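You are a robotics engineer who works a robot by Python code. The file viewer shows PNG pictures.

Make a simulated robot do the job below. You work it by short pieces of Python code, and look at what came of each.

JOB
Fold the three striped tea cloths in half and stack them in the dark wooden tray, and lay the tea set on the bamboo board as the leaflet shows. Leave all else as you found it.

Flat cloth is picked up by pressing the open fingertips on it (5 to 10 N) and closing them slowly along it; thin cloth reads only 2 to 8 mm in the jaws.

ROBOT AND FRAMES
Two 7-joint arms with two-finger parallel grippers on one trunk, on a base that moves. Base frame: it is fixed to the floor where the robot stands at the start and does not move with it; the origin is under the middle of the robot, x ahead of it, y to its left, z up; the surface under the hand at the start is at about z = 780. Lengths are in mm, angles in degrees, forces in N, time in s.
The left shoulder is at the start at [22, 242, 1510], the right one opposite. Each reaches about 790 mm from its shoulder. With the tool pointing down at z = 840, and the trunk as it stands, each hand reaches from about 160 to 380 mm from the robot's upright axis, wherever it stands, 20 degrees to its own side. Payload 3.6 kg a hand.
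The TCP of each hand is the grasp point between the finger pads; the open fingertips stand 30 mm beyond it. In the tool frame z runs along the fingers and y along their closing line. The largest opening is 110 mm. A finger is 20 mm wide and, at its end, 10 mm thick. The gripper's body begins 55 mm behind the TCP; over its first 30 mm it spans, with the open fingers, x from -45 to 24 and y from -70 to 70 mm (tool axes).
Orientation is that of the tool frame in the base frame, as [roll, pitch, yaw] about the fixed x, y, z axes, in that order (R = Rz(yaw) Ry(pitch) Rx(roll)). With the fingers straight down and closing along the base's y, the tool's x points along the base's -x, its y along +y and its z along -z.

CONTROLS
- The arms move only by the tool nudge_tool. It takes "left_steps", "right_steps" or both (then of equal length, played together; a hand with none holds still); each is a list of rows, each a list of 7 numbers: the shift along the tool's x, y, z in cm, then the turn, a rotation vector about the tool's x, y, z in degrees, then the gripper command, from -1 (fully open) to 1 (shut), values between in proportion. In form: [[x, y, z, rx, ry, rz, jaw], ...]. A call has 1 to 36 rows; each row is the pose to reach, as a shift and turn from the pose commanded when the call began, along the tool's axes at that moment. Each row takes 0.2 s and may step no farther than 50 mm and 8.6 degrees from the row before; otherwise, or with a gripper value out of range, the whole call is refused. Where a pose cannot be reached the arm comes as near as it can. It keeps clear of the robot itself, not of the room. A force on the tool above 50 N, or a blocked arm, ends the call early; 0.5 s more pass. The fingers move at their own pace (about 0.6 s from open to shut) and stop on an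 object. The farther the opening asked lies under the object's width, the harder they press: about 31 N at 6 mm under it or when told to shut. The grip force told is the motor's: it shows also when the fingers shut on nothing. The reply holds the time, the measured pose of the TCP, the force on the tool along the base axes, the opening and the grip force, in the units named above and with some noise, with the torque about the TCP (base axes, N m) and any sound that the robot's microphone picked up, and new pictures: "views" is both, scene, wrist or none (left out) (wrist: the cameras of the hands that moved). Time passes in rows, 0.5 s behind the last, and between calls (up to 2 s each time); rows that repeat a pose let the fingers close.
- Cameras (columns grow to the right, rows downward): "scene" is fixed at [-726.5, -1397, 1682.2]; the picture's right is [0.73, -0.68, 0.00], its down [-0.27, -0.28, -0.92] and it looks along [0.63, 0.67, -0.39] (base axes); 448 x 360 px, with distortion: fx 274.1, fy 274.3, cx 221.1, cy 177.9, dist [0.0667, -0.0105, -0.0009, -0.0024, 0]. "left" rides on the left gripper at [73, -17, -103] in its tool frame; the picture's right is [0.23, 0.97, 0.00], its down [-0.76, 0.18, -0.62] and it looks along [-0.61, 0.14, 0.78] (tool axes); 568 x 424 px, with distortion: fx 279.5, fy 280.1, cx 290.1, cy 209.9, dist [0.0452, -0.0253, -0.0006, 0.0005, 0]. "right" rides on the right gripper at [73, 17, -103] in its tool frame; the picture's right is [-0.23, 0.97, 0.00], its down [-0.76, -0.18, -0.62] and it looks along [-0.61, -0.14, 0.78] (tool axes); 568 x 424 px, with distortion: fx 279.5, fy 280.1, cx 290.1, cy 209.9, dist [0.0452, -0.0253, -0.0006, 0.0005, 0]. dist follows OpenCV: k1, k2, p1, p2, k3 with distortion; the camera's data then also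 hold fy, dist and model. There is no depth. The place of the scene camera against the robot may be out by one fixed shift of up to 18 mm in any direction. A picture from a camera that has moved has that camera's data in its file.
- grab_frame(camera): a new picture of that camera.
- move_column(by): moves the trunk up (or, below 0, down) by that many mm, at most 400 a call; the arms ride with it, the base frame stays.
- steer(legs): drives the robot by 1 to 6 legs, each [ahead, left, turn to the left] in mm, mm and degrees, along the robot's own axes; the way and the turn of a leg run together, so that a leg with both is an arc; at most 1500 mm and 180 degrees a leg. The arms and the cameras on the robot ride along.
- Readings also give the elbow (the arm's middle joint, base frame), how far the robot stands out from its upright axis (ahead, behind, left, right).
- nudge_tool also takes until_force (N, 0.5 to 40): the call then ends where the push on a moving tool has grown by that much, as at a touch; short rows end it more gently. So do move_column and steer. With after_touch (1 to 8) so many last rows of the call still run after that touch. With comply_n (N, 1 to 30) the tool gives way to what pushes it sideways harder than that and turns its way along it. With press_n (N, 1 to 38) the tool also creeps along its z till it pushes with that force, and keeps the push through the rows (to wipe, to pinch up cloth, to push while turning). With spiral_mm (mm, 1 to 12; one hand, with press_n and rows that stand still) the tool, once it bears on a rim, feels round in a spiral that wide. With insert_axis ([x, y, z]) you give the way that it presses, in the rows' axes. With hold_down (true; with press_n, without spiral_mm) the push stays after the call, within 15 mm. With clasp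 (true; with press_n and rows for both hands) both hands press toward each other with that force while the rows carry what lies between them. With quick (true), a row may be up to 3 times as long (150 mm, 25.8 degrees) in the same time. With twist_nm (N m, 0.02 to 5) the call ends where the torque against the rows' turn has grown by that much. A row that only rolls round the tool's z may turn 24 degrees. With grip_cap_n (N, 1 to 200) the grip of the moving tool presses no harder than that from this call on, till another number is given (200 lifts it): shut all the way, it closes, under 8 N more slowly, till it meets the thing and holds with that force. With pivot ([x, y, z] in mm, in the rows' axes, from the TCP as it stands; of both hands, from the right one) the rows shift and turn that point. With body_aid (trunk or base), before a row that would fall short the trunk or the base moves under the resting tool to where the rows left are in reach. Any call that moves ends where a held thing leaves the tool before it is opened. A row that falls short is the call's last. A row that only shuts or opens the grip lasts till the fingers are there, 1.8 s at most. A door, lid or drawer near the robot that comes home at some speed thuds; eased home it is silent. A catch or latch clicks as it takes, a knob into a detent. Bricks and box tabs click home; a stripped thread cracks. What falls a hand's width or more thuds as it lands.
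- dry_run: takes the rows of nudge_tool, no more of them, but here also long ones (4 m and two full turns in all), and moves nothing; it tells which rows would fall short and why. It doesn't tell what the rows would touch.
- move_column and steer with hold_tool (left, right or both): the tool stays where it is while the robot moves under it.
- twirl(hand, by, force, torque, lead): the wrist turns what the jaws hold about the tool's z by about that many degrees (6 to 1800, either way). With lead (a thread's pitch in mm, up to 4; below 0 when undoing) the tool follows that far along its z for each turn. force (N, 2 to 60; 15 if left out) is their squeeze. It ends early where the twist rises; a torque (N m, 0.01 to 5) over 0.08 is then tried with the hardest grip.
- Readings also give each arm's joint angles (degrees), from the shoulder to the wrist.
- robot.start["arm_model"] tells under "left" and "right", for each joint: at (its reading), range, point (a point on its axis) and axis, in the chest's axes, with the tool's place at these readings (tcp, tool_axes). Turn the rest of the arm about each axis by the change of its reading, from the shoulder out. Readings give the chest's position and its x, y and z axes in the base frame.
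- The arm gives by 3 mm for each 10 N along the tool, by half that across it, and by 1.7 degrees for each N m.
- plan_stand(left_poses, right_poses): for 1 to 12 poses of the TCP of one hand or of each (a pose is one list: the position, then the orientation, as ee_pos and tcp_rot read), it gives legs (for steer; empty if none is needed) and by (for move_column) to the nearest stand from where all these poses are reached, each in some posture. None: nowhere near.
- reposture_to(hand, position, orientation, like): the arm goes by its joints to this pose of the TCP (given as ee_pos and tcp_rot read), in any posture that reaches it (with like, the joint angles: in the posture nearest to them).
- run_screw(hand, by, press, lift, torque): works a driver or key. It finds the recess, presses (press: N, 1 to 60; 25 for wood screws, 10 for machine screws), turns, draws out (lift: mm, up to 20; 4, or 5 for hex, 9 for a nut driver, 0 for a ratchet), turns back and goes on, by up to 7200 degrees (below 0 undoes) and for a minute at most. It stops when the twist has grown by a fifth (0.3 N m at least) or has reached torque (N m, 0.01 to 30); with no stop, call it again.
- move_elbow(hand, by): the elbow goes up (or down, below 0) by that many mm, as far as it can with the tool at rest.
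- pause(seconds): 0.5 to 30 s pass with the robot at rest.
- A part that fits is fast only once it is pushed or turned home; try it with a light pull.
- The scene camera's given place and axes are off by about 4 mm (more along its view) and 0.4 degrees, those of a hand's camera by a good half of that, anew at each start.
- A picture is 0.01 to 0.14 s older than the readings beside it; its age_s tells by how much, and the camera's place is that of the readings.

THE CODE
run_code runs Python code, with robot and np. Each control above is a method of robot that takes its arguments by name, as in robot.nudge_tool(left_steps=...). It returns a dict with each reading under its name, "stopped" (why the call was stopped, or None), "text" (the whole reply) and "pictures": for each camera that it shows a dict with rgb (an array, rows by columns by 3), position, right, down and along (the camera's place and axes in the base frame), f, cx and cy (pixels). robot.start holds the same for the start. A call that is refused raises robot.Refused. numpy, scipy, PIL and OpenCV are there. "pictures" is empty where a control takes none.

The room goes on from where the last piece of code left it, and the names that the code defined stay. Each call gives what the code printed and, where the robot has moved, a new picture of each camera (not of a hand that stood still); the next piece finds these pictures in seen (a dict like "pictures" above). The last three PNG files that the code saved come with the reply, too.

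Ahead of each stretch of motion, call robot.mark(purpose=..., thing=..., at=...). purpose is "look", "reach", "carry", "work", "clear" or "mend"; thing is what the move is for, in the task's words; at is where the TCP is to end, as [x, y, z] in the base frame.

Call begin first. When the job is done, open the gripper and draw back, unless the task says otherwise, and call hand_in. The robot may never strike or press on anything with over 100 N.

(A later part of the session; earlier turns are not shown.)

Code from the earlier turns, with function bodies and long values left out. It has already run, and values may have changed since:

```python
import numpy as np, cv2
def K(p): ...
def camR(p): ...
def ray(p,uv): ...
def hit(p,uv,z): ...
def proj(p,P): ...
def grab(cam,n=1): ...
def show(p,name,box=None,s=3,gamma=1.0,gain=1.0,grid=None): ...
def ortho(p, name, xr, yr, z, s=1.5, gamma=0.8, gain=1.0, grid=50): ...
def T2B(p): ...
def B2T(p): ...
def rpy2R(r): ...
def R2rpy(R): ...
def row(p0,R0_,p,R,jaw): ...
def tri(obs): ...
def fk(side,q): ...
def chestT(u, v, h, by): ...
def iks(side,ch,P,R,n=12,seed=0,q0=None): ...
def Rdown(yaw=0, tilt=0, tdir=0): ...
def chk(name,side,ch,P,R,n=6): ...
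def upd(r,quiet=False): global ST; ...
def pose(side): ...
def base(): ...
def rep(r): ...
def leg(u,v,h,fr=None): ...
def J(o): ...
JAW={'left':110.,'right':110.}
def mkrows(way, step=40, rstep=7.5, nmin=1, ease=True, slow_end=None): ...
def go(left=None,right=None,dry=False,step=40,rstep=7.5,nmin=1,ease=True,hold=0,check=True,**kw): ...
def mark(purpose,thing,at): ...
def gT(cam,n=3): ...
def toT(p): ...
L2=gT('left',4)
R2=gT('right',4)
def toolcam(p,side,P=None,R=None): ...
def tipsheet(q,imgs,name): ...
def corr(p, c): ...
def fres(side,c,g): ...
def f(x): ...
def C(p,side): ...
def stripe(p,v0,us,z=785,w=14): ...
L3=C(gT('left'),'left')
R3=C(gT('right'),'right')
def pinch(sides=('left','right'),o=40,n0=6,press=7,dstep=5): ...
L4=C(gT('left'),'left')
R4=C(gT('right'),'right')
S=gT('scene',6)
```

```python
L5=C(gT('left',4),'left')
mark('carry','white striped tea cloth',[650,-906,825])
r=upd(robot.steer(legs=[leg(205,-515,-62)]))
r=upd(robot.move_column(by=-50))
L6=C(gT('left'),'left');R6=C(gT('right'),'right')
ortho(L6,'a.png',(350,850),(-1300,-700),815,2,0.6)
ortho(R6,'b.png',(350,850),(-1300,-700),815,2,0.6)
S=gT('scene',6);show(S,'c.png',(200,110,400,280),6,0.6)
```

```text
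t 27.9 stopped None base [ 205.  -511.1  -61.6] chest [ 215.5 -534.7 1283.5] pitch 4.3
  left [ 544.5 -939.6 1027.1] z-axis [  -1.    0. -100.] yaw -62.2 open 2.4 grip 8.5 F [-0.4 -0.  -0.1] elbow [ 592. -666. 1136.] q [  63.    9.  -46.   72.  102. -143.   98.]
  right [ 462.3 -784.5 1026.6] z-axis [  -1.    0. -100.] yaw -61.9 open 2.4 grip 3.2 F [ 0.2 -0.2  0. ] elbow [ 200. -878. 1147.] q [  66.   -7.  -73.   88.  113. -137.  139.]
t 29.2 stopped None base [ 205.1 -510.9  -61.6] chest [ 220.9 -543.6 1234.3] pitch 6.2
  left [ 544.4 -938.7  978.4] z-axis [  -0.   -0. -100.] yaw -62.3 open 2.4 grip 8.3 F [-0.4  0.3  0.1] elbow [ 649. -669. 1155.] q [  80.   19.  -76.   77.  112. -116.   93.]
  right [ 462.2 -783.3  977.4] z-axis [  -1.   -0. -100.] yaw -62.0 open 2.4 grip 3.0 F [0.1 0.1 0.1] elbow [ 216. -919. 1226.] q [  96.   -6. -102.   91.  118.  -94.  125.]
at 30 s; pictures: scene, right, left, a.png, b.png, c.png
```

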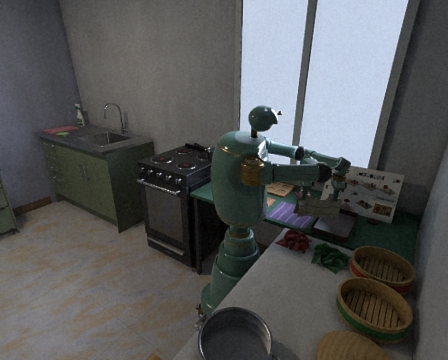

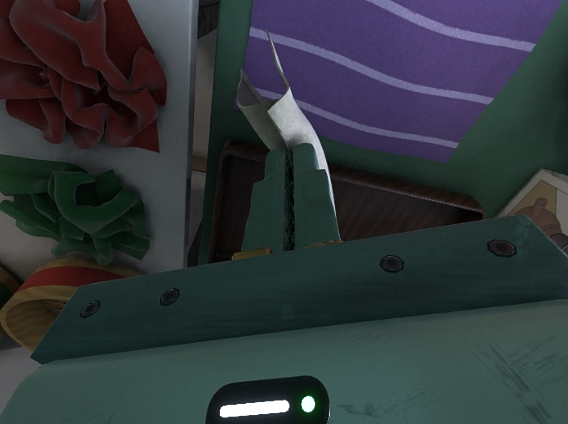

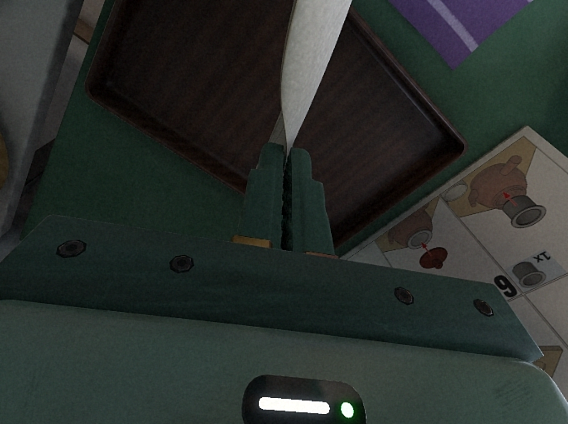

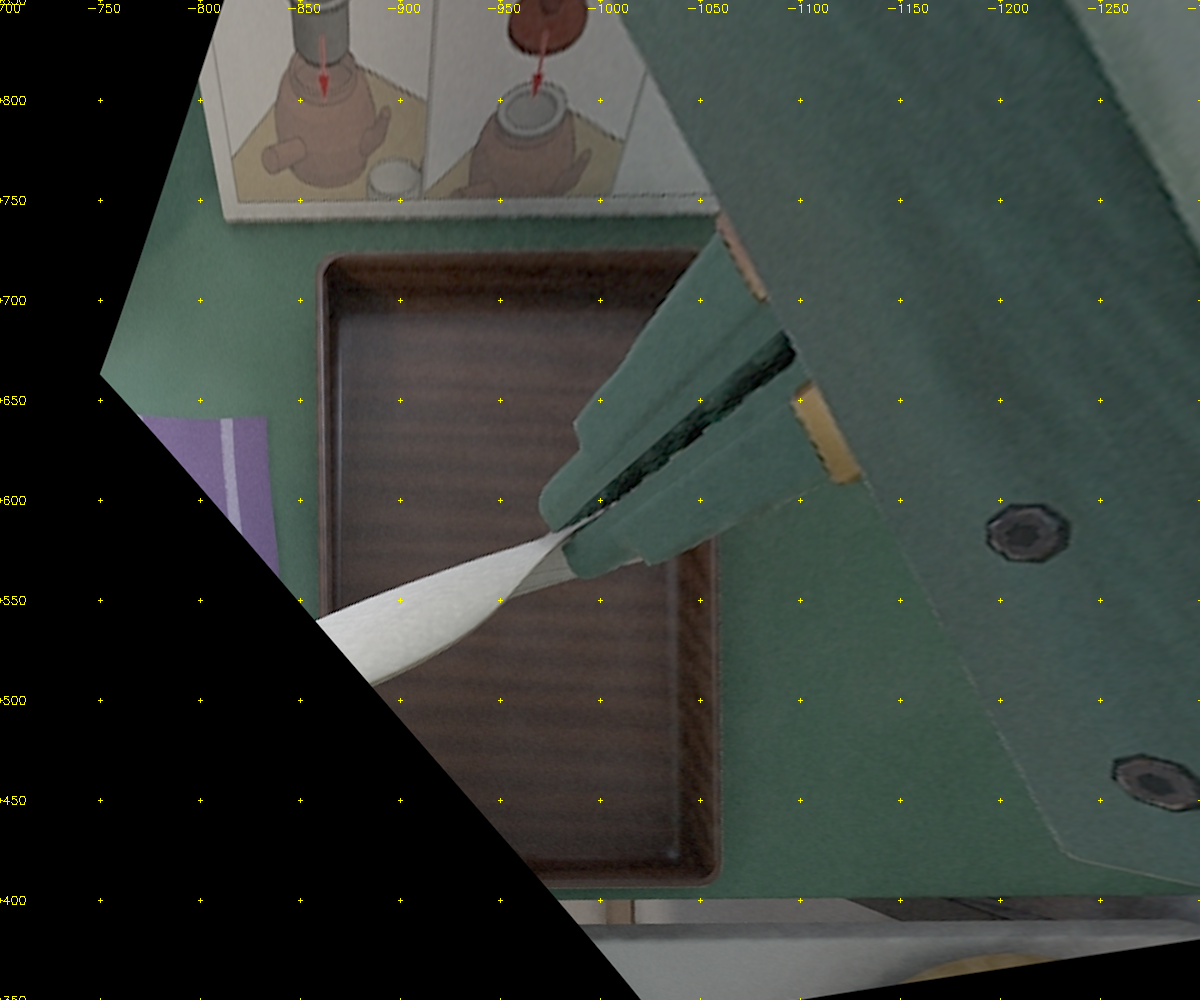

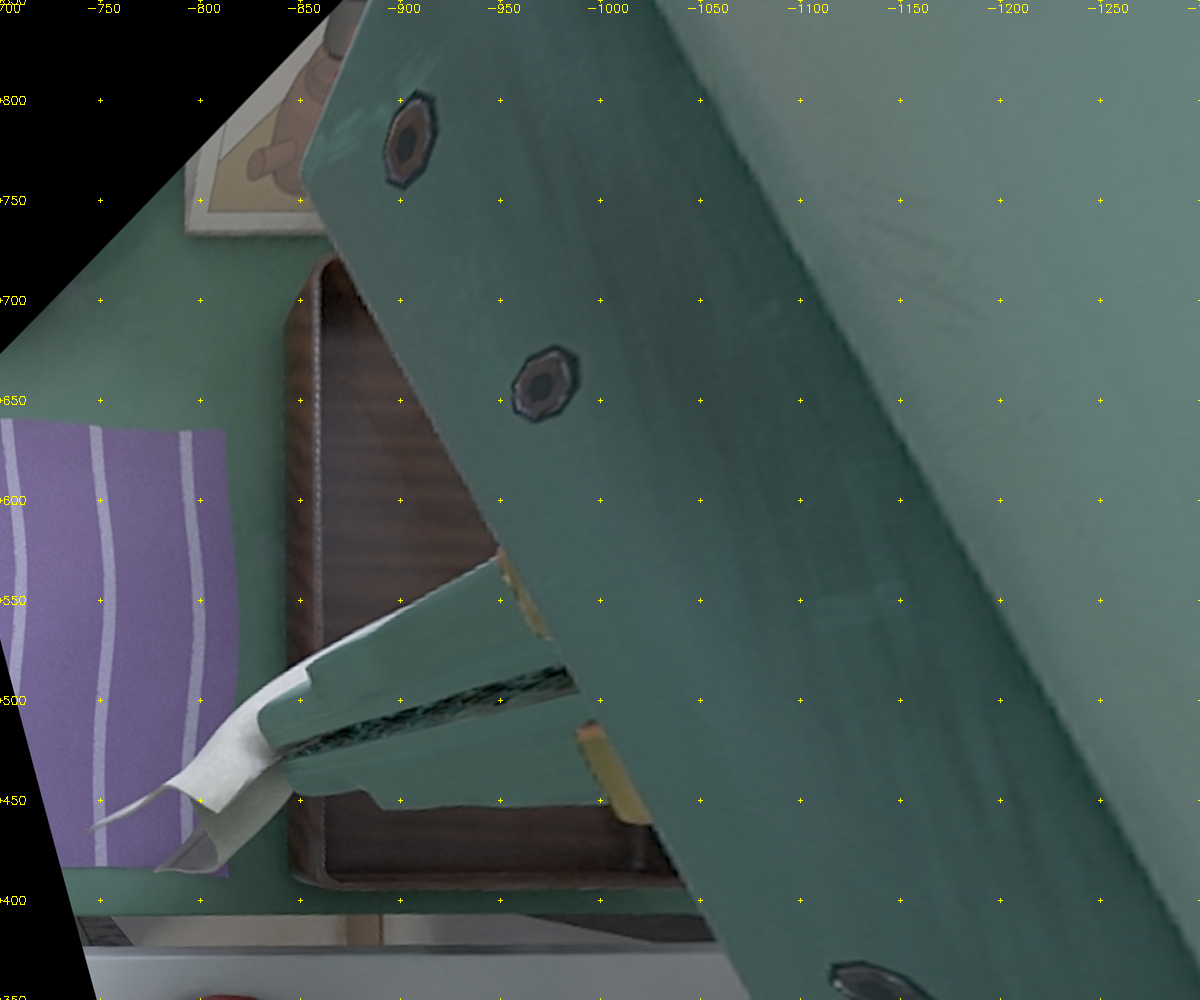

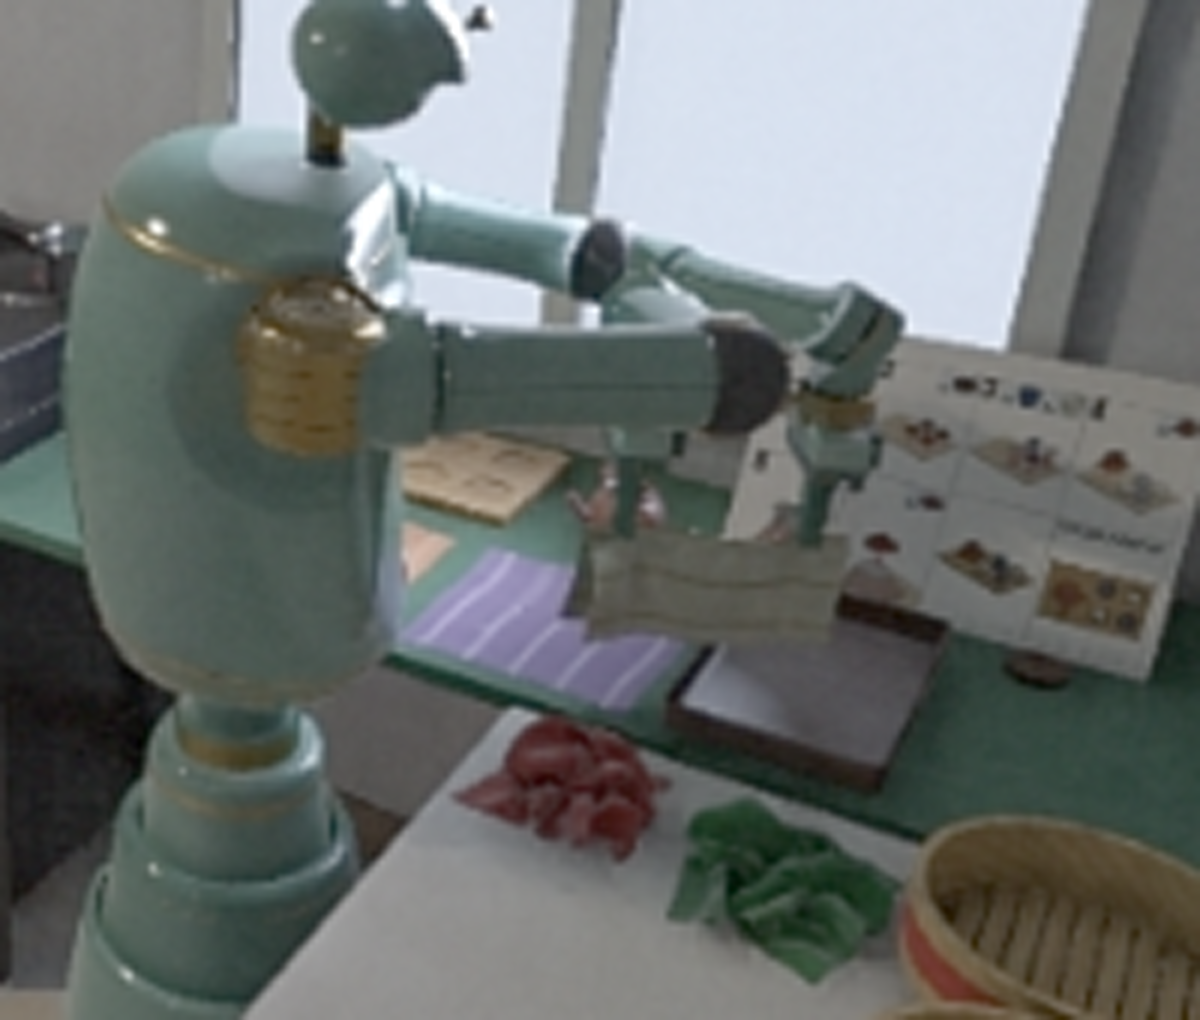

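```python
def pair(u,v,ztip,yaw=0,tilt=0,o=0,sep=175):
    R=Rdown(yaw,tilt,yaw-90);d=np.array([np.cos(np.radians(yaw)),np.sin(np.radians(yaw)),0])
    c=np.array([u,v,ztip])-30*R[:,2]
    return (c+d*sep/2,R,o),(c-d*sep/2,R,o)
def pairnow():
    (a,Ra),(b,Rb)=pose('left'),pose('right');a=a+30*Ra[:,2];b=b+30*Rb[:,2];d=a-b
    return (a+b)/2,np.degrees(np.arctan2(d[1],d[0])),np.linalg.norm(d)
def gopair(ws,**kw):
    W=[pair(*w[:6],**({'sep':w[6]} if len(w)>6 else {})) for w in ws]
    return go(left=[w[0] for w in W],right=[w[1] for w in W],**kw)
c,yw,sep=pairnow();print(c,yw,sep)
ws=[(c[0]+(566-c[0])*t,c[1]+(-1075-c[1])*t,c[2]+(935-c[2])*t*t,yw*(1-t),30*t,0) for t in np.linspace(0,1,7)[1:]]
r=gopair(ws,step=25,rstep=5.5)
S=gT('scene',6);show(S,'c.png',(280,140,410,250),9,0.6)
```

```text
[ 503.1 -861.1  947.9] -62.07247784143157 175.81368889521846
t 34.6 stopped None base [ 205.  -511.   -61.6] chest [ 221.5 -544.7 1234.2] pitch 6.2
  left [  654.2 -1059.8   959.2] z-axis [ -1. -50. -87.] yaw -0.3 open 2.4 grip 8.5 F [-1.   1.4 -0.9] elbow [ 633. -676. 1137.] q [ 76.  16. -66.  49.  83. -71. 110.]
  right [  478.8 -1060.7   960.2] z-axis [  0. -50. -87.] yaw -0.1 open 2.4 grip 3.3 F [0.7 0.5 0. ] elbow [ 198. -929. 1187.] q [  89.   -2. -100.   58.   86.  -94.   34.]
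  extra {"left joints allow a turn about the tool's z of": [280.0, -60.0], "right joints allow a turn about the tool's z of": [140.0, -200.0]}
at 35 s; pictures: scene, right, left, c.png
```

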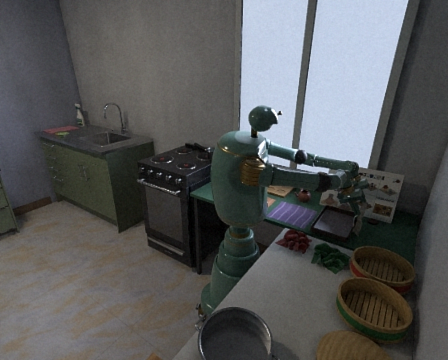

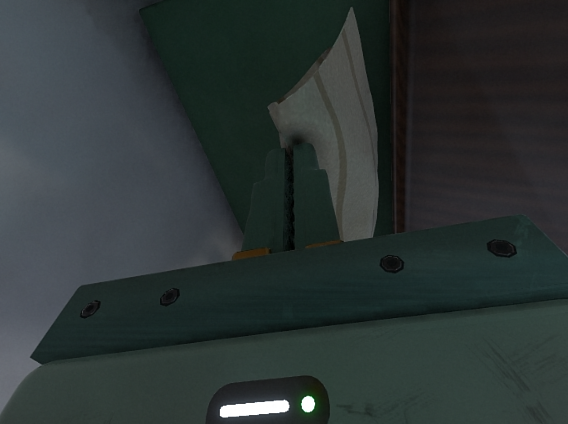

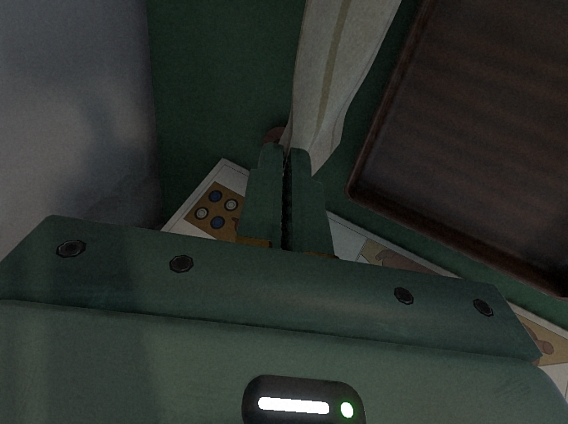

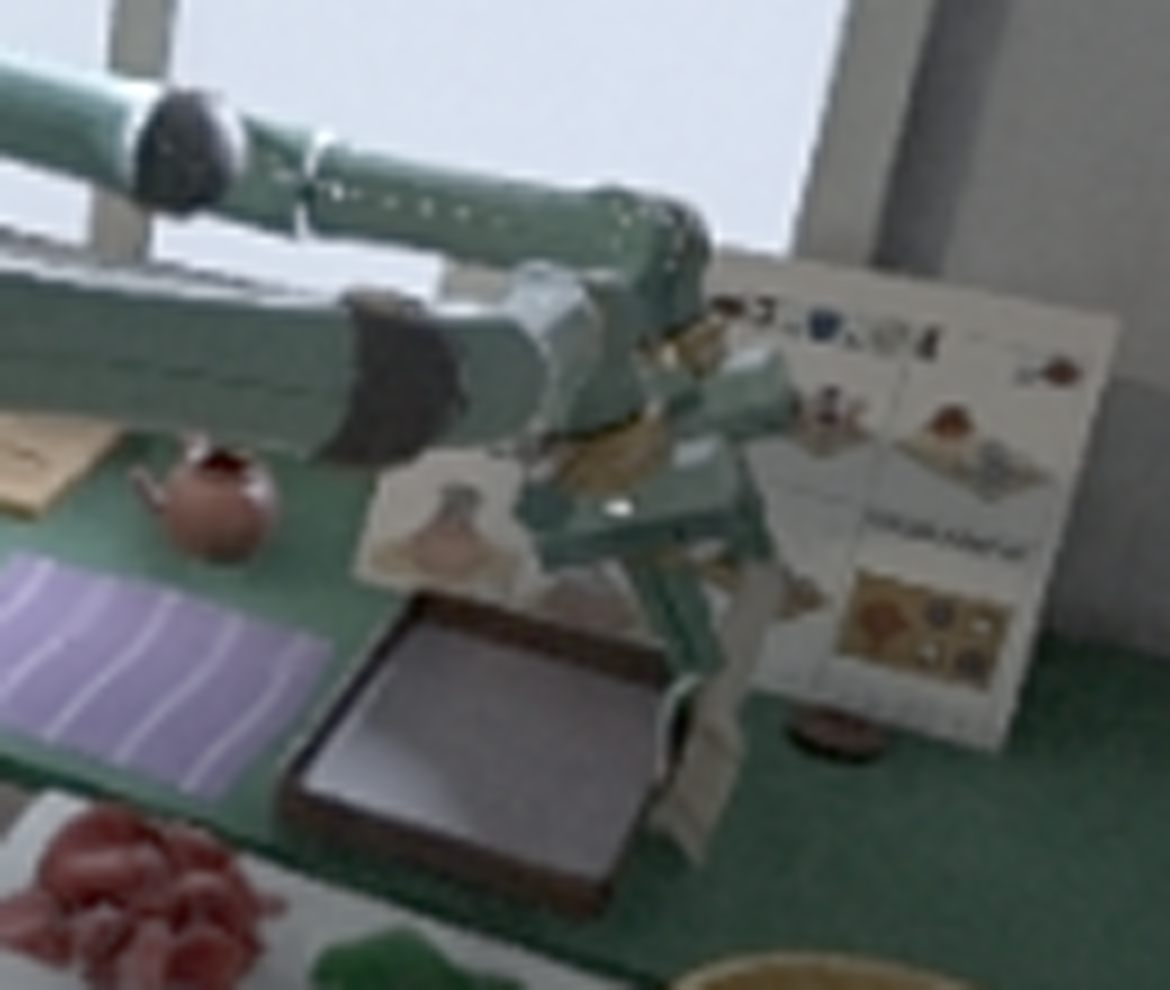

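```python
L7=C(gT('left',6),'left')
ws=[(566,-1068,908,0,30,0),(566,-1020,885,0,30,0),(566,-980,855,0,28,0),(566,-945,826,0,25,0),(566,-910,803,0,22,0)]
r=gopair(ws,step=12)
L8=C(gT('left',4),'left');R8=C(gT('right',4),'right')
S=gT('scene',6);show(S,'c.png',(280,140,410,250),9,0.6)
show(L8,'a.png',(0,0,568,300),2.5,0.5);show(R8,'b.png',(0,0,568,300),2.5,0.5)
```

```text
t 40.5 stopped None base [ 205.  -511.   -61.6] chest [ 221.6 -544.6 1233.7] pitch 6.3
  left [ 652.3 -898.7  831.1] z-axis [  0. -37. -93.] yaw 0.2 open 2.4 grip 8.5 F [-0.6  1.  -0.4] elbow [ 695. -550. 1078.] q [ 58.  38. -73.  83.  74. -68. 126.]
  right [ 477.3 -897.7  831.3] z-axis [  0. -37. -93.] yaw 0.2 open 2.4 grip 3.6 F [0.4 0.3 0.1] elbow [ 214. -890. 1114.] q [  75.   -8. -107.   68.   82.  -94.   54.]
  extra {"left joints allow a turn about the tool's z of": [300.0, -50.0], "right joints allow a turn about the tool's z of": [120.0, -220.0]}
at 41 s; pictures: scene, right, left, c.png, a.png, b.png
```

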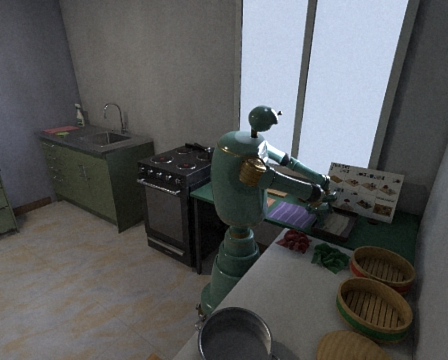

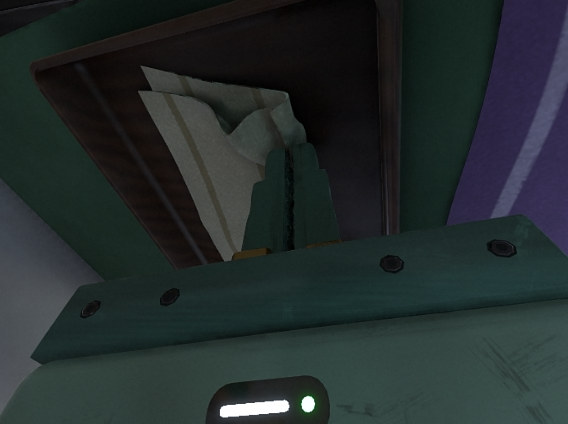

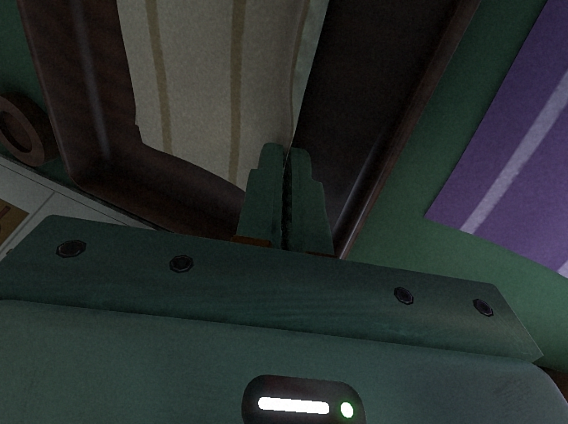

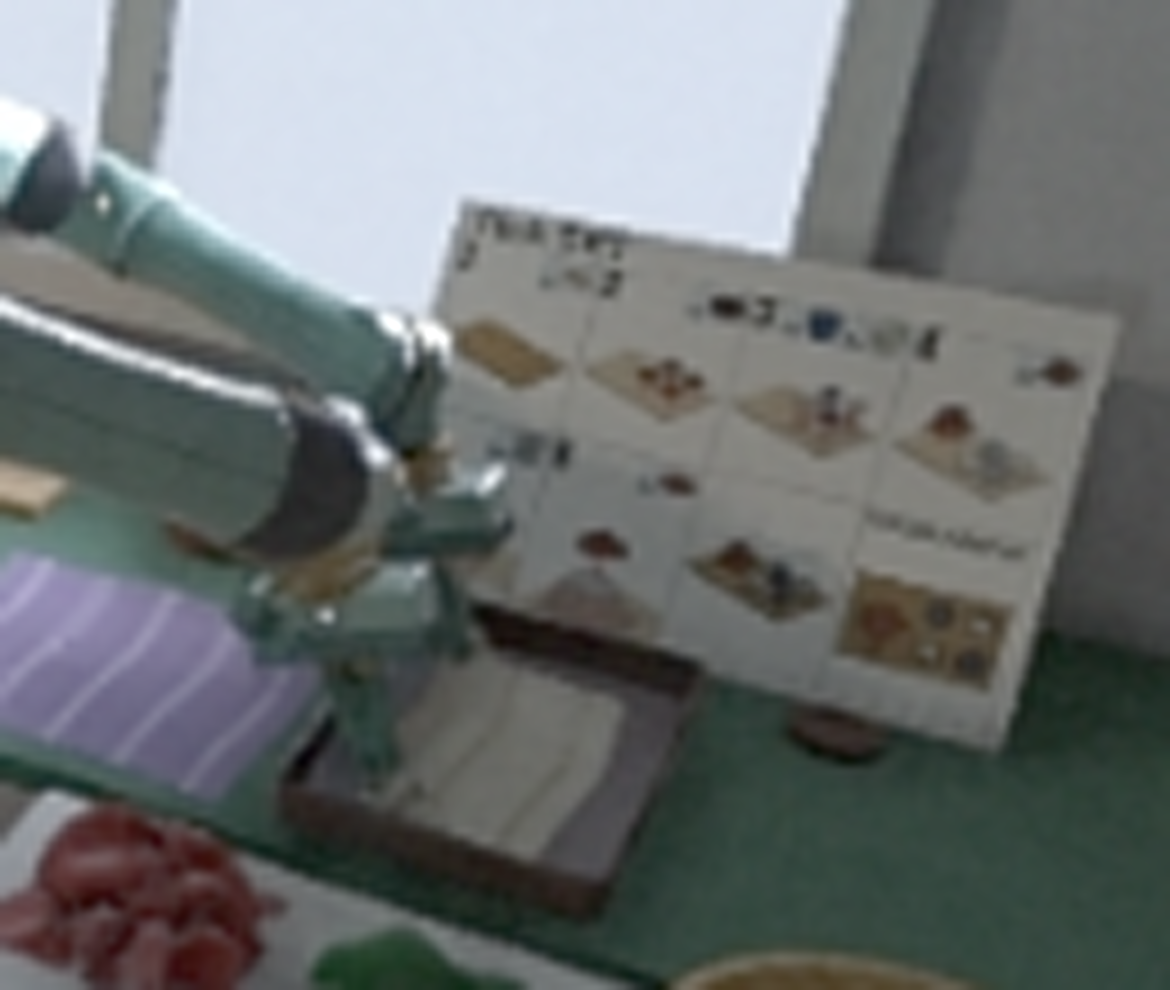

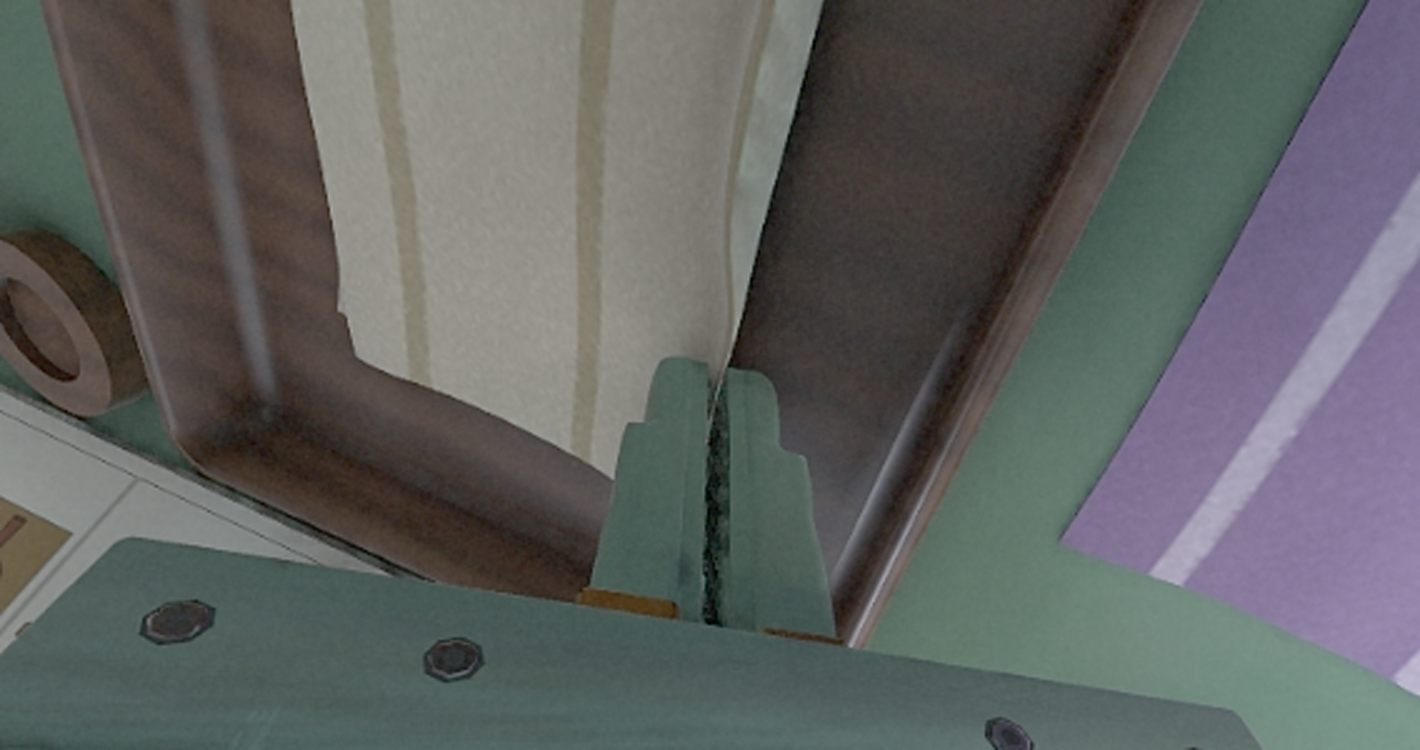

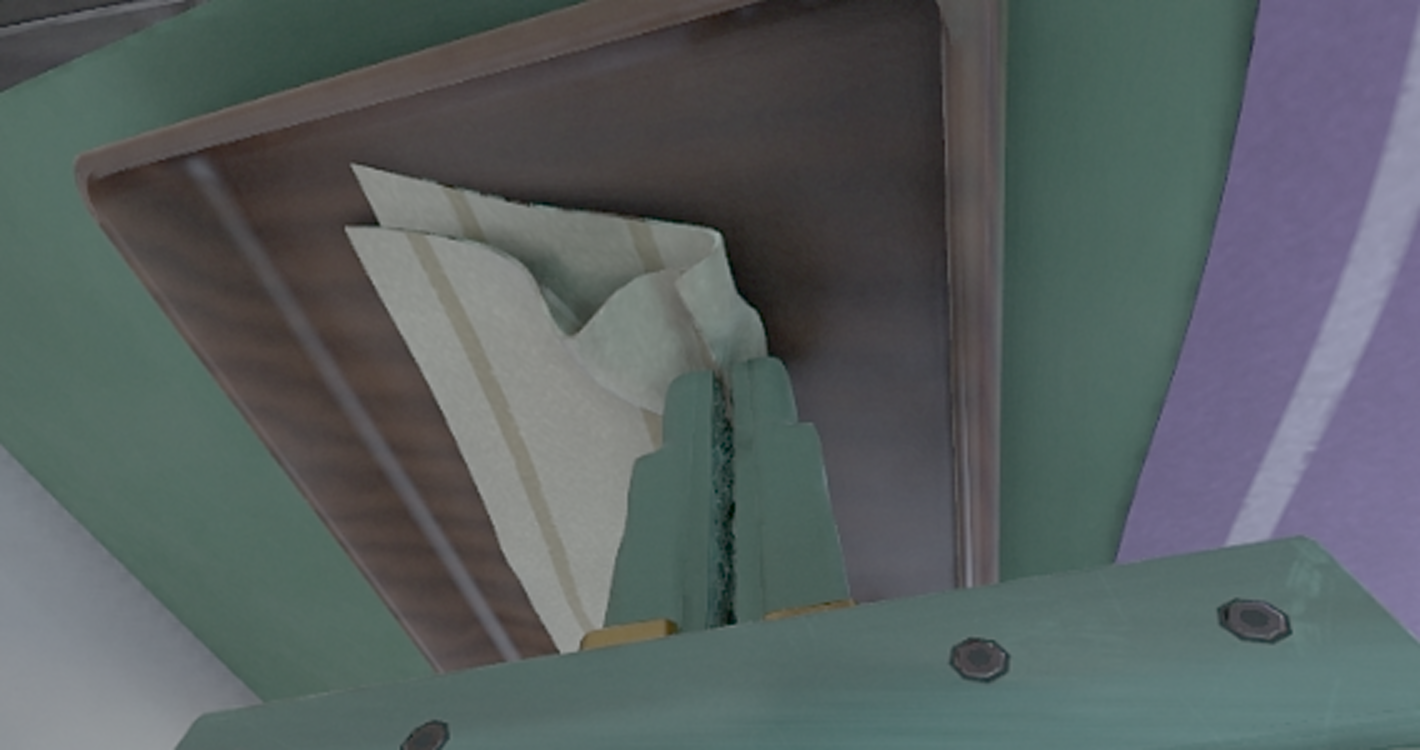

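```python
mark('clear','white striped tea cloth',[630,-850,950])
ws=[(566,-910,803,0,22,24),(566,-910,803,0,22,24),(566,-900,835,0,20,26),(545,-860,920,0,12,36)]
W=[pair(*w) for w in ws]
rows,js=mkrows({'left':[w[0] for w in W[2:]],'right':[w[1] for w in W[2:]]},step=25)
for k in rows:
    for q in rows[k]: q[6]=min(q[6],J(24))
    rows[k]=[[0,0,0,0,0,0,J(24)]]+rows[k]
r=upd(robot.nudge_tool(**rows));JAW.update(js)
L9=C(gT('left',4),'left');R9=C(gT('right',4),'right')
ortho(L9,'a.png',(380,760),(-1100,-560),790,2.5,0.55)
ortho(R9,'b.png',(380,760),(-1100,-560),790,2.5,0.55)
S=gT('scene',6);show(S,'c.png',(280,140,410,250),9,0.6)
```

```text
t 42.6 stopped None base [ 205.  -511.   -61.6] chest [ 221.5 -544.5 1233.9] pitch 6.2
  left [ 631.7 -853.1  949.8] z-axis [  0. -21. -98.] yaw 0.4 open 34.3 grip 0.1 F [-0.5  0.7 -0.3] elbow [ 728. -539. 1144.] q [ 72.  46. -76. 102.  96. -94. 145.]
  right [ 457.8 -854.3  949.8] z-axis [  0. -21. -98.] yaw 0.2 open 34.3 grip 0.0 F [0.3 0.4 0.1] elbow [ 197. -931. 1186.] q [  89.   -1.  -99.   89.  105. -105.   64.]
  extra {"left joints allow a turn about the tool's z of": [310.0, -30.0], "right joints allow a turn about the tool's z of": [110.0, -240.0]}
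at 43 s; pictures: scene, right, left, a.png, b.png, c.png
```

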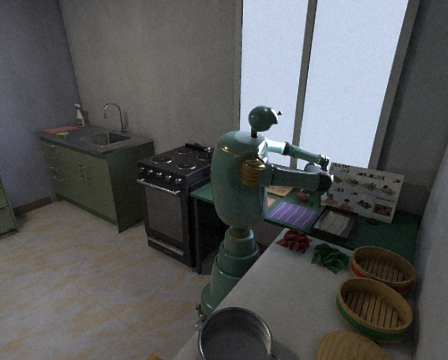

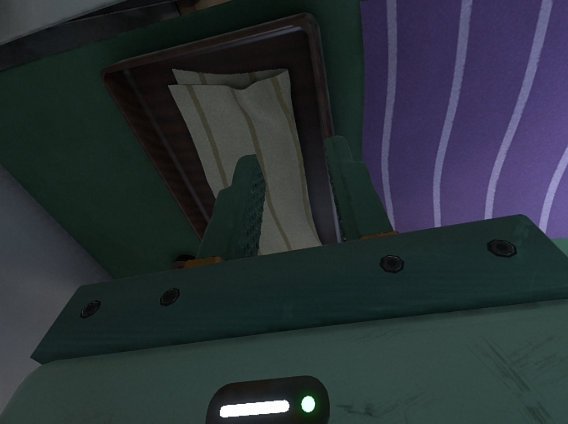

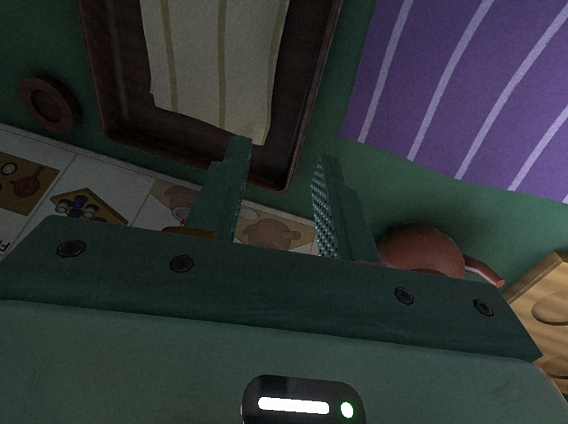

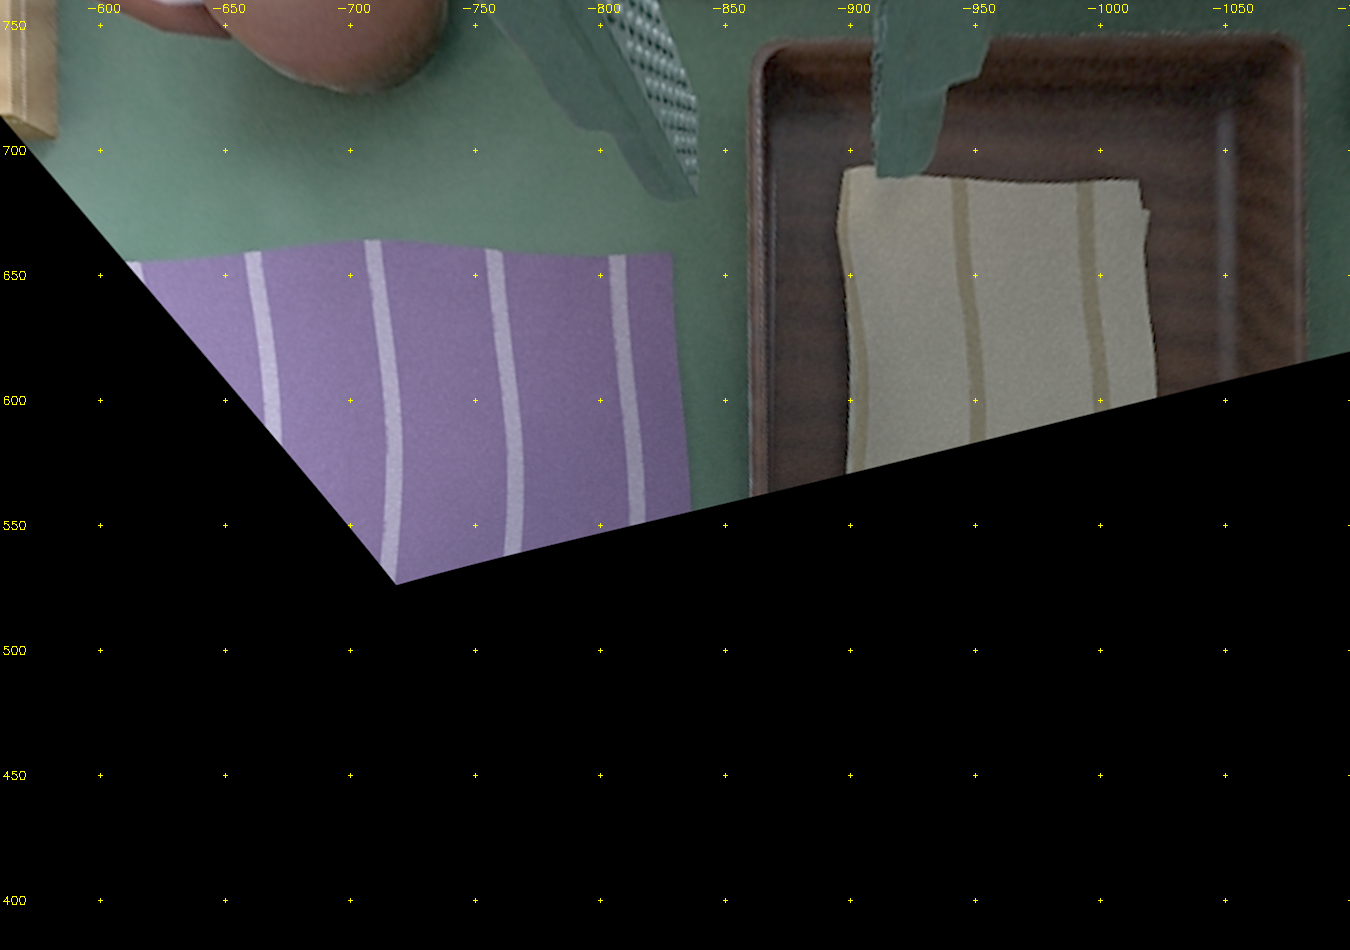

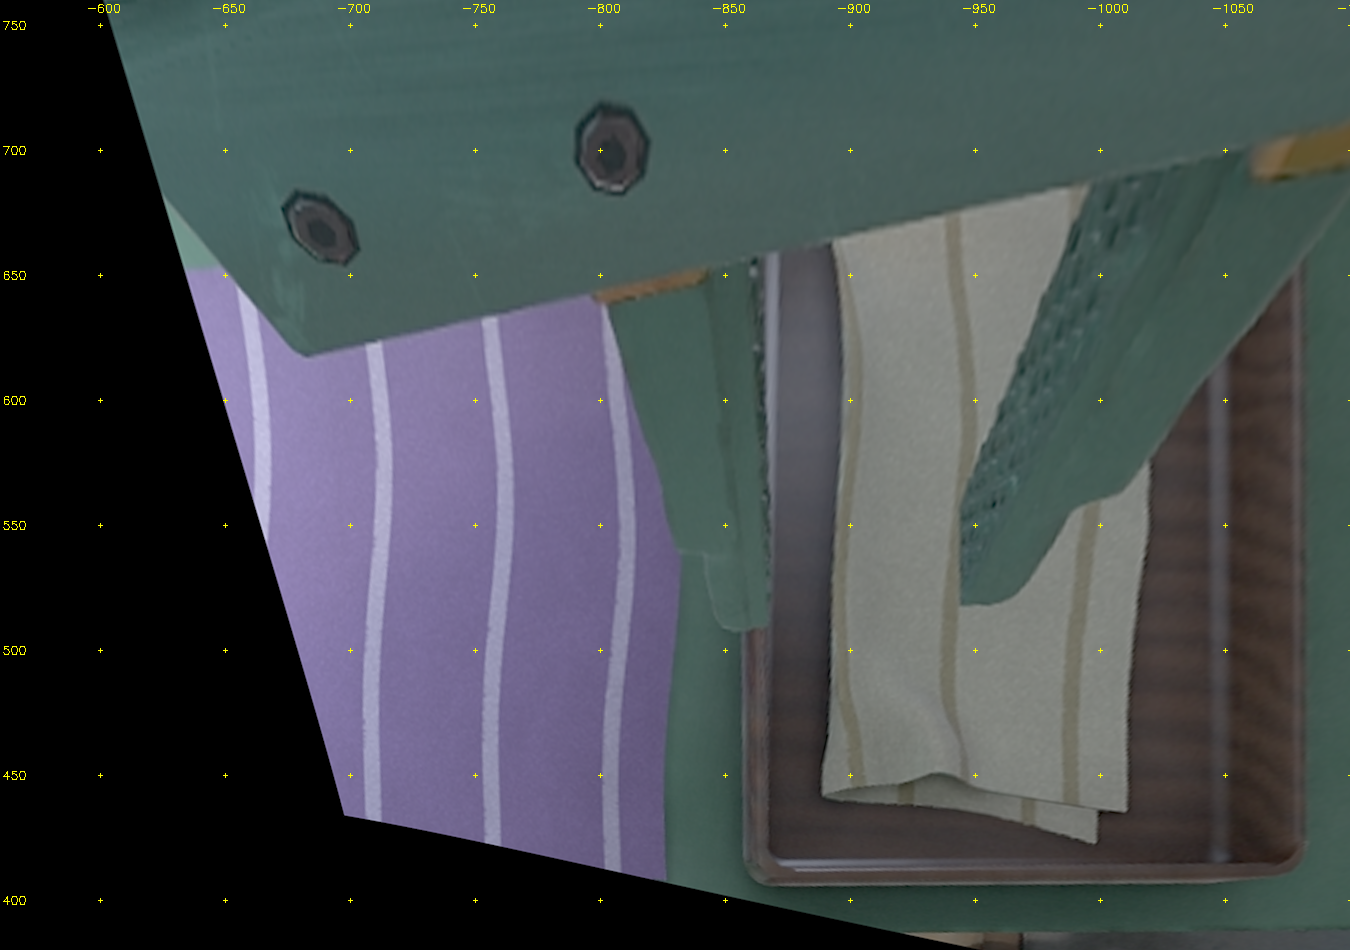

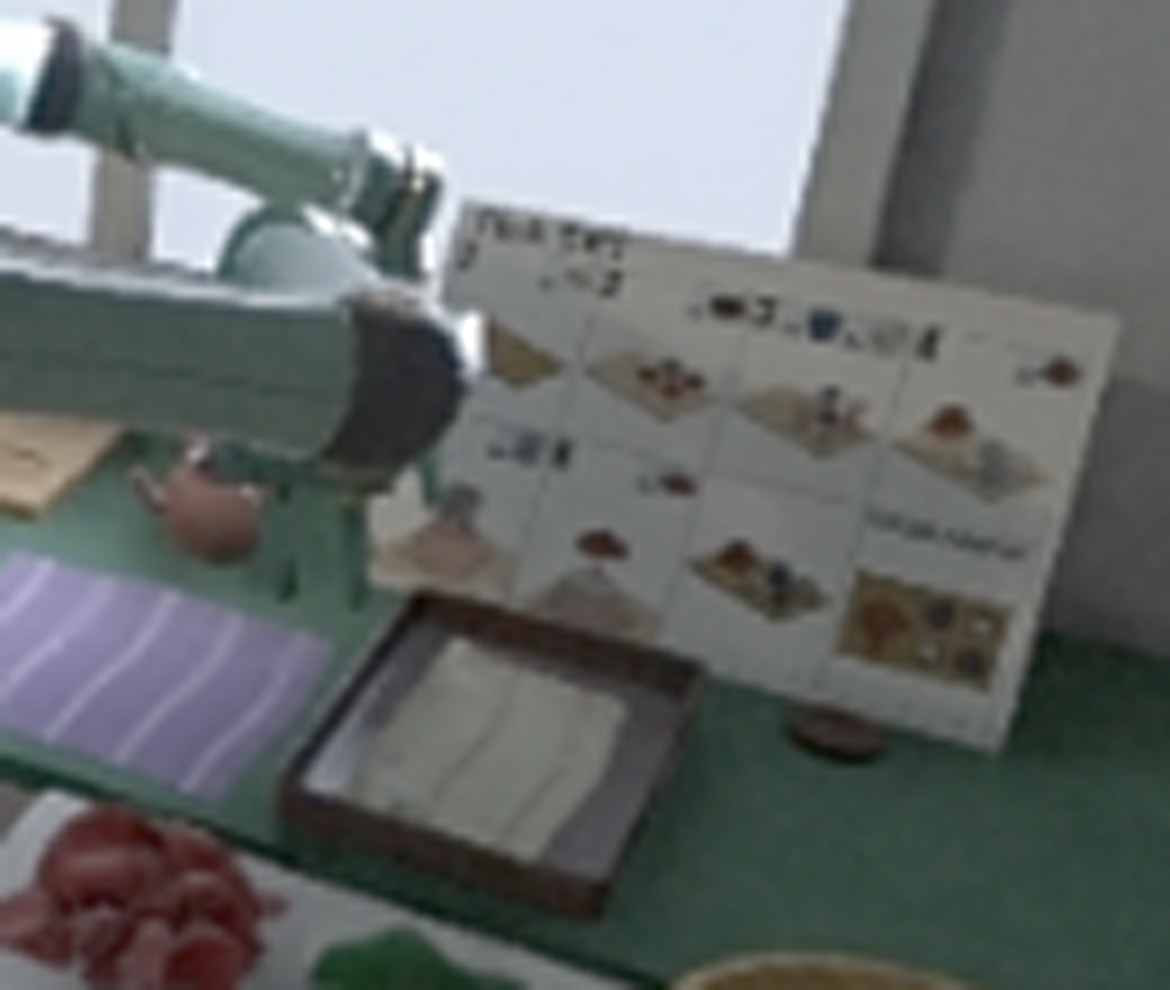

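```python
print(stripe(L9,-709,[580,630,650],784),stripe(R9,-706,[440,450,580],784))
mark('reach','purple striped tea cloth',[630,-709,814])
go(left=[([630,-730,900],Rdown(0,3,-90),40),([630,-709,813],Rdown(),40)],right=[([447,-727,900],Rdown(0,3,-90),40),([447,-706,813],Rdown(),40)],dry=True)
```

```text
[-714.9, -710.3, -707.8] [-700.3, -706.1, -711.3]
DRY 7 rows: every row is in reach
at 43 s; pictures: scene
```

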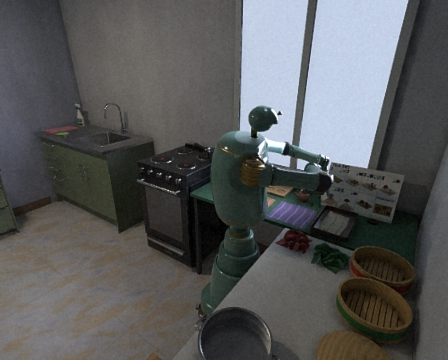

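```python
r=go(left=[([630,-730,905],Rdown(0,3,-90),40),([630,-710,824],Rdown(),40)],right=[([447,-727,905],Rdown(0,3,-90),40),([447,-706,824],Rdown(),40)],step=30)
La=C(gT('left'),'left');Ra=C(gT('right'),'right')
print(stripe(La,-710,[600,615,630,645],784,10),stripe(Ra,-706,[425,435,447,460],784,10))
```

```text
t 44.9 stopped None base [ 205.  -511.   -61.6] chest [ 221.5 -544.6 1233. ] pitch 6.3
  left [ 631.2 -709.7  824.8] z-axis [  -1.    1. -100.] yaw -0.0 open 40.3 grip 0.0 F [-0.5 -0.2  0.1] elbow [ 733. -458. 1114.] q [ 57.  58. -83. 111.  86. -87. 142.]
  right [ 447.8 -705.5  823.4] z-axis [  -1.   -0. -100.] yaw -0.3 open 40.3 grip 0.0 F [-0.1  0.1  0. ] elbow [ 223. -869. 1091.] q [  70.  -11. -108.   85.   92.  -92.   69.]
  extra {"left joints allow a turn about the tool's z of": [310.0, -30.0], "right joints allow a turn about the tool's z of": [100.0, -240.0]}
[-712.1, -710.4, -708.7, -707.1] [-705.1, -704.4, -704.0, -703.7]
at 45 s; pictures: scene, right, left
```

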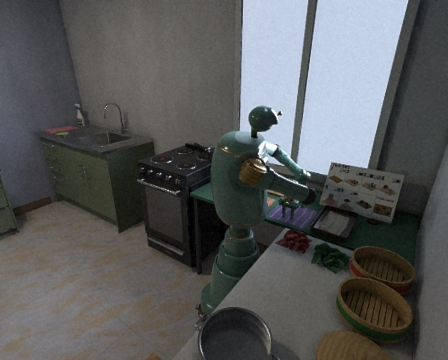

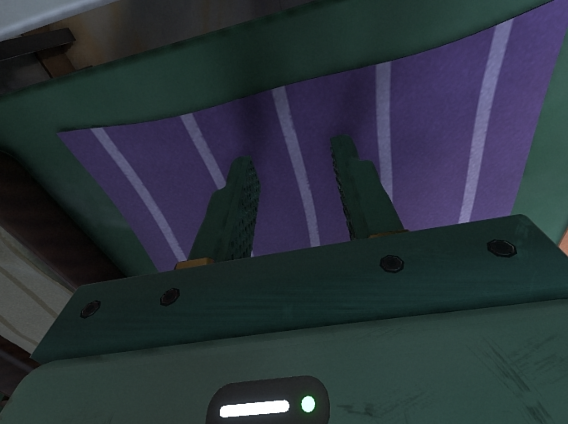

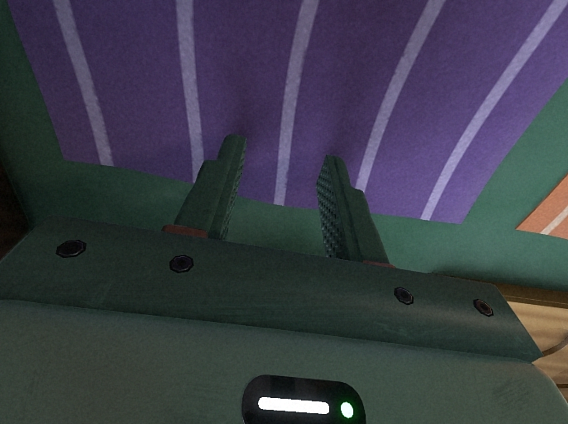

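```python
def pinch(off,o=40,n0=6,press=7,dstep=5):
    ops=[o]*n0+list(np.arange(o-dstep,0,-dstep))+[0,0,0]
    rows={s+'_steps':[[off[s][0]/10,off[s][1]/10,off[s][2]/10,0,0,0,J(x)] for x in ops] for s in off}
    r=robot.nudge_tool(**rows,press_n=press)
    for s in off: JAW[s]=0
    return upd(r)
mark('work','purple striped tea cloth',[631,-709,814])
r=pinch({'left':(0,1,8),'right':(0,1.5,7)})
Lb=C(gT('left'),'left');Rb=C(gT('right'),'right')
show(Lb,'a.png',(0,0,568,270),2.5,0.6);show(Rb,'b.png',(0,0,568,270),2.5,0.6)
```

```text
t 53.0 stopped None base [ 205.  -511.   -61.6] chest [ 220.6 -544.5 1233.1] pitch 6.3
  left [ 629.4 -709.1  813.5] z-axis [  -0.   -0. -100.] yaw -0.3 open 6.5 grip 16.0 F [-1.7 -2.3  4.5] elbow [ 731. -458. 1108.] q [ 55.  58. -83. 110.  84. -85. 142.]
  right [ 447.6 -703.3  812.8] z-axis [   0.    0. -100.] yaw -0.0 open 2.6 grip 4.8 F [0.5 0.9 9.4] elbow [ 221. -865. 1084.] q [  69.  -11. -108.   83.   91.  -91.   68.]
  extra {'left_mean force': [-0.45, -2.0, 6.7], 'right_mean force': [0.54, 0.34, 6.76], "left joints allow a turn about the tool's z of": [310.0, -30.0], "right joints allow a turn about the tool's z of": [100.0, -240.0]}
at 53 s; pictures: scene, right, left, a.png, b.png
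```

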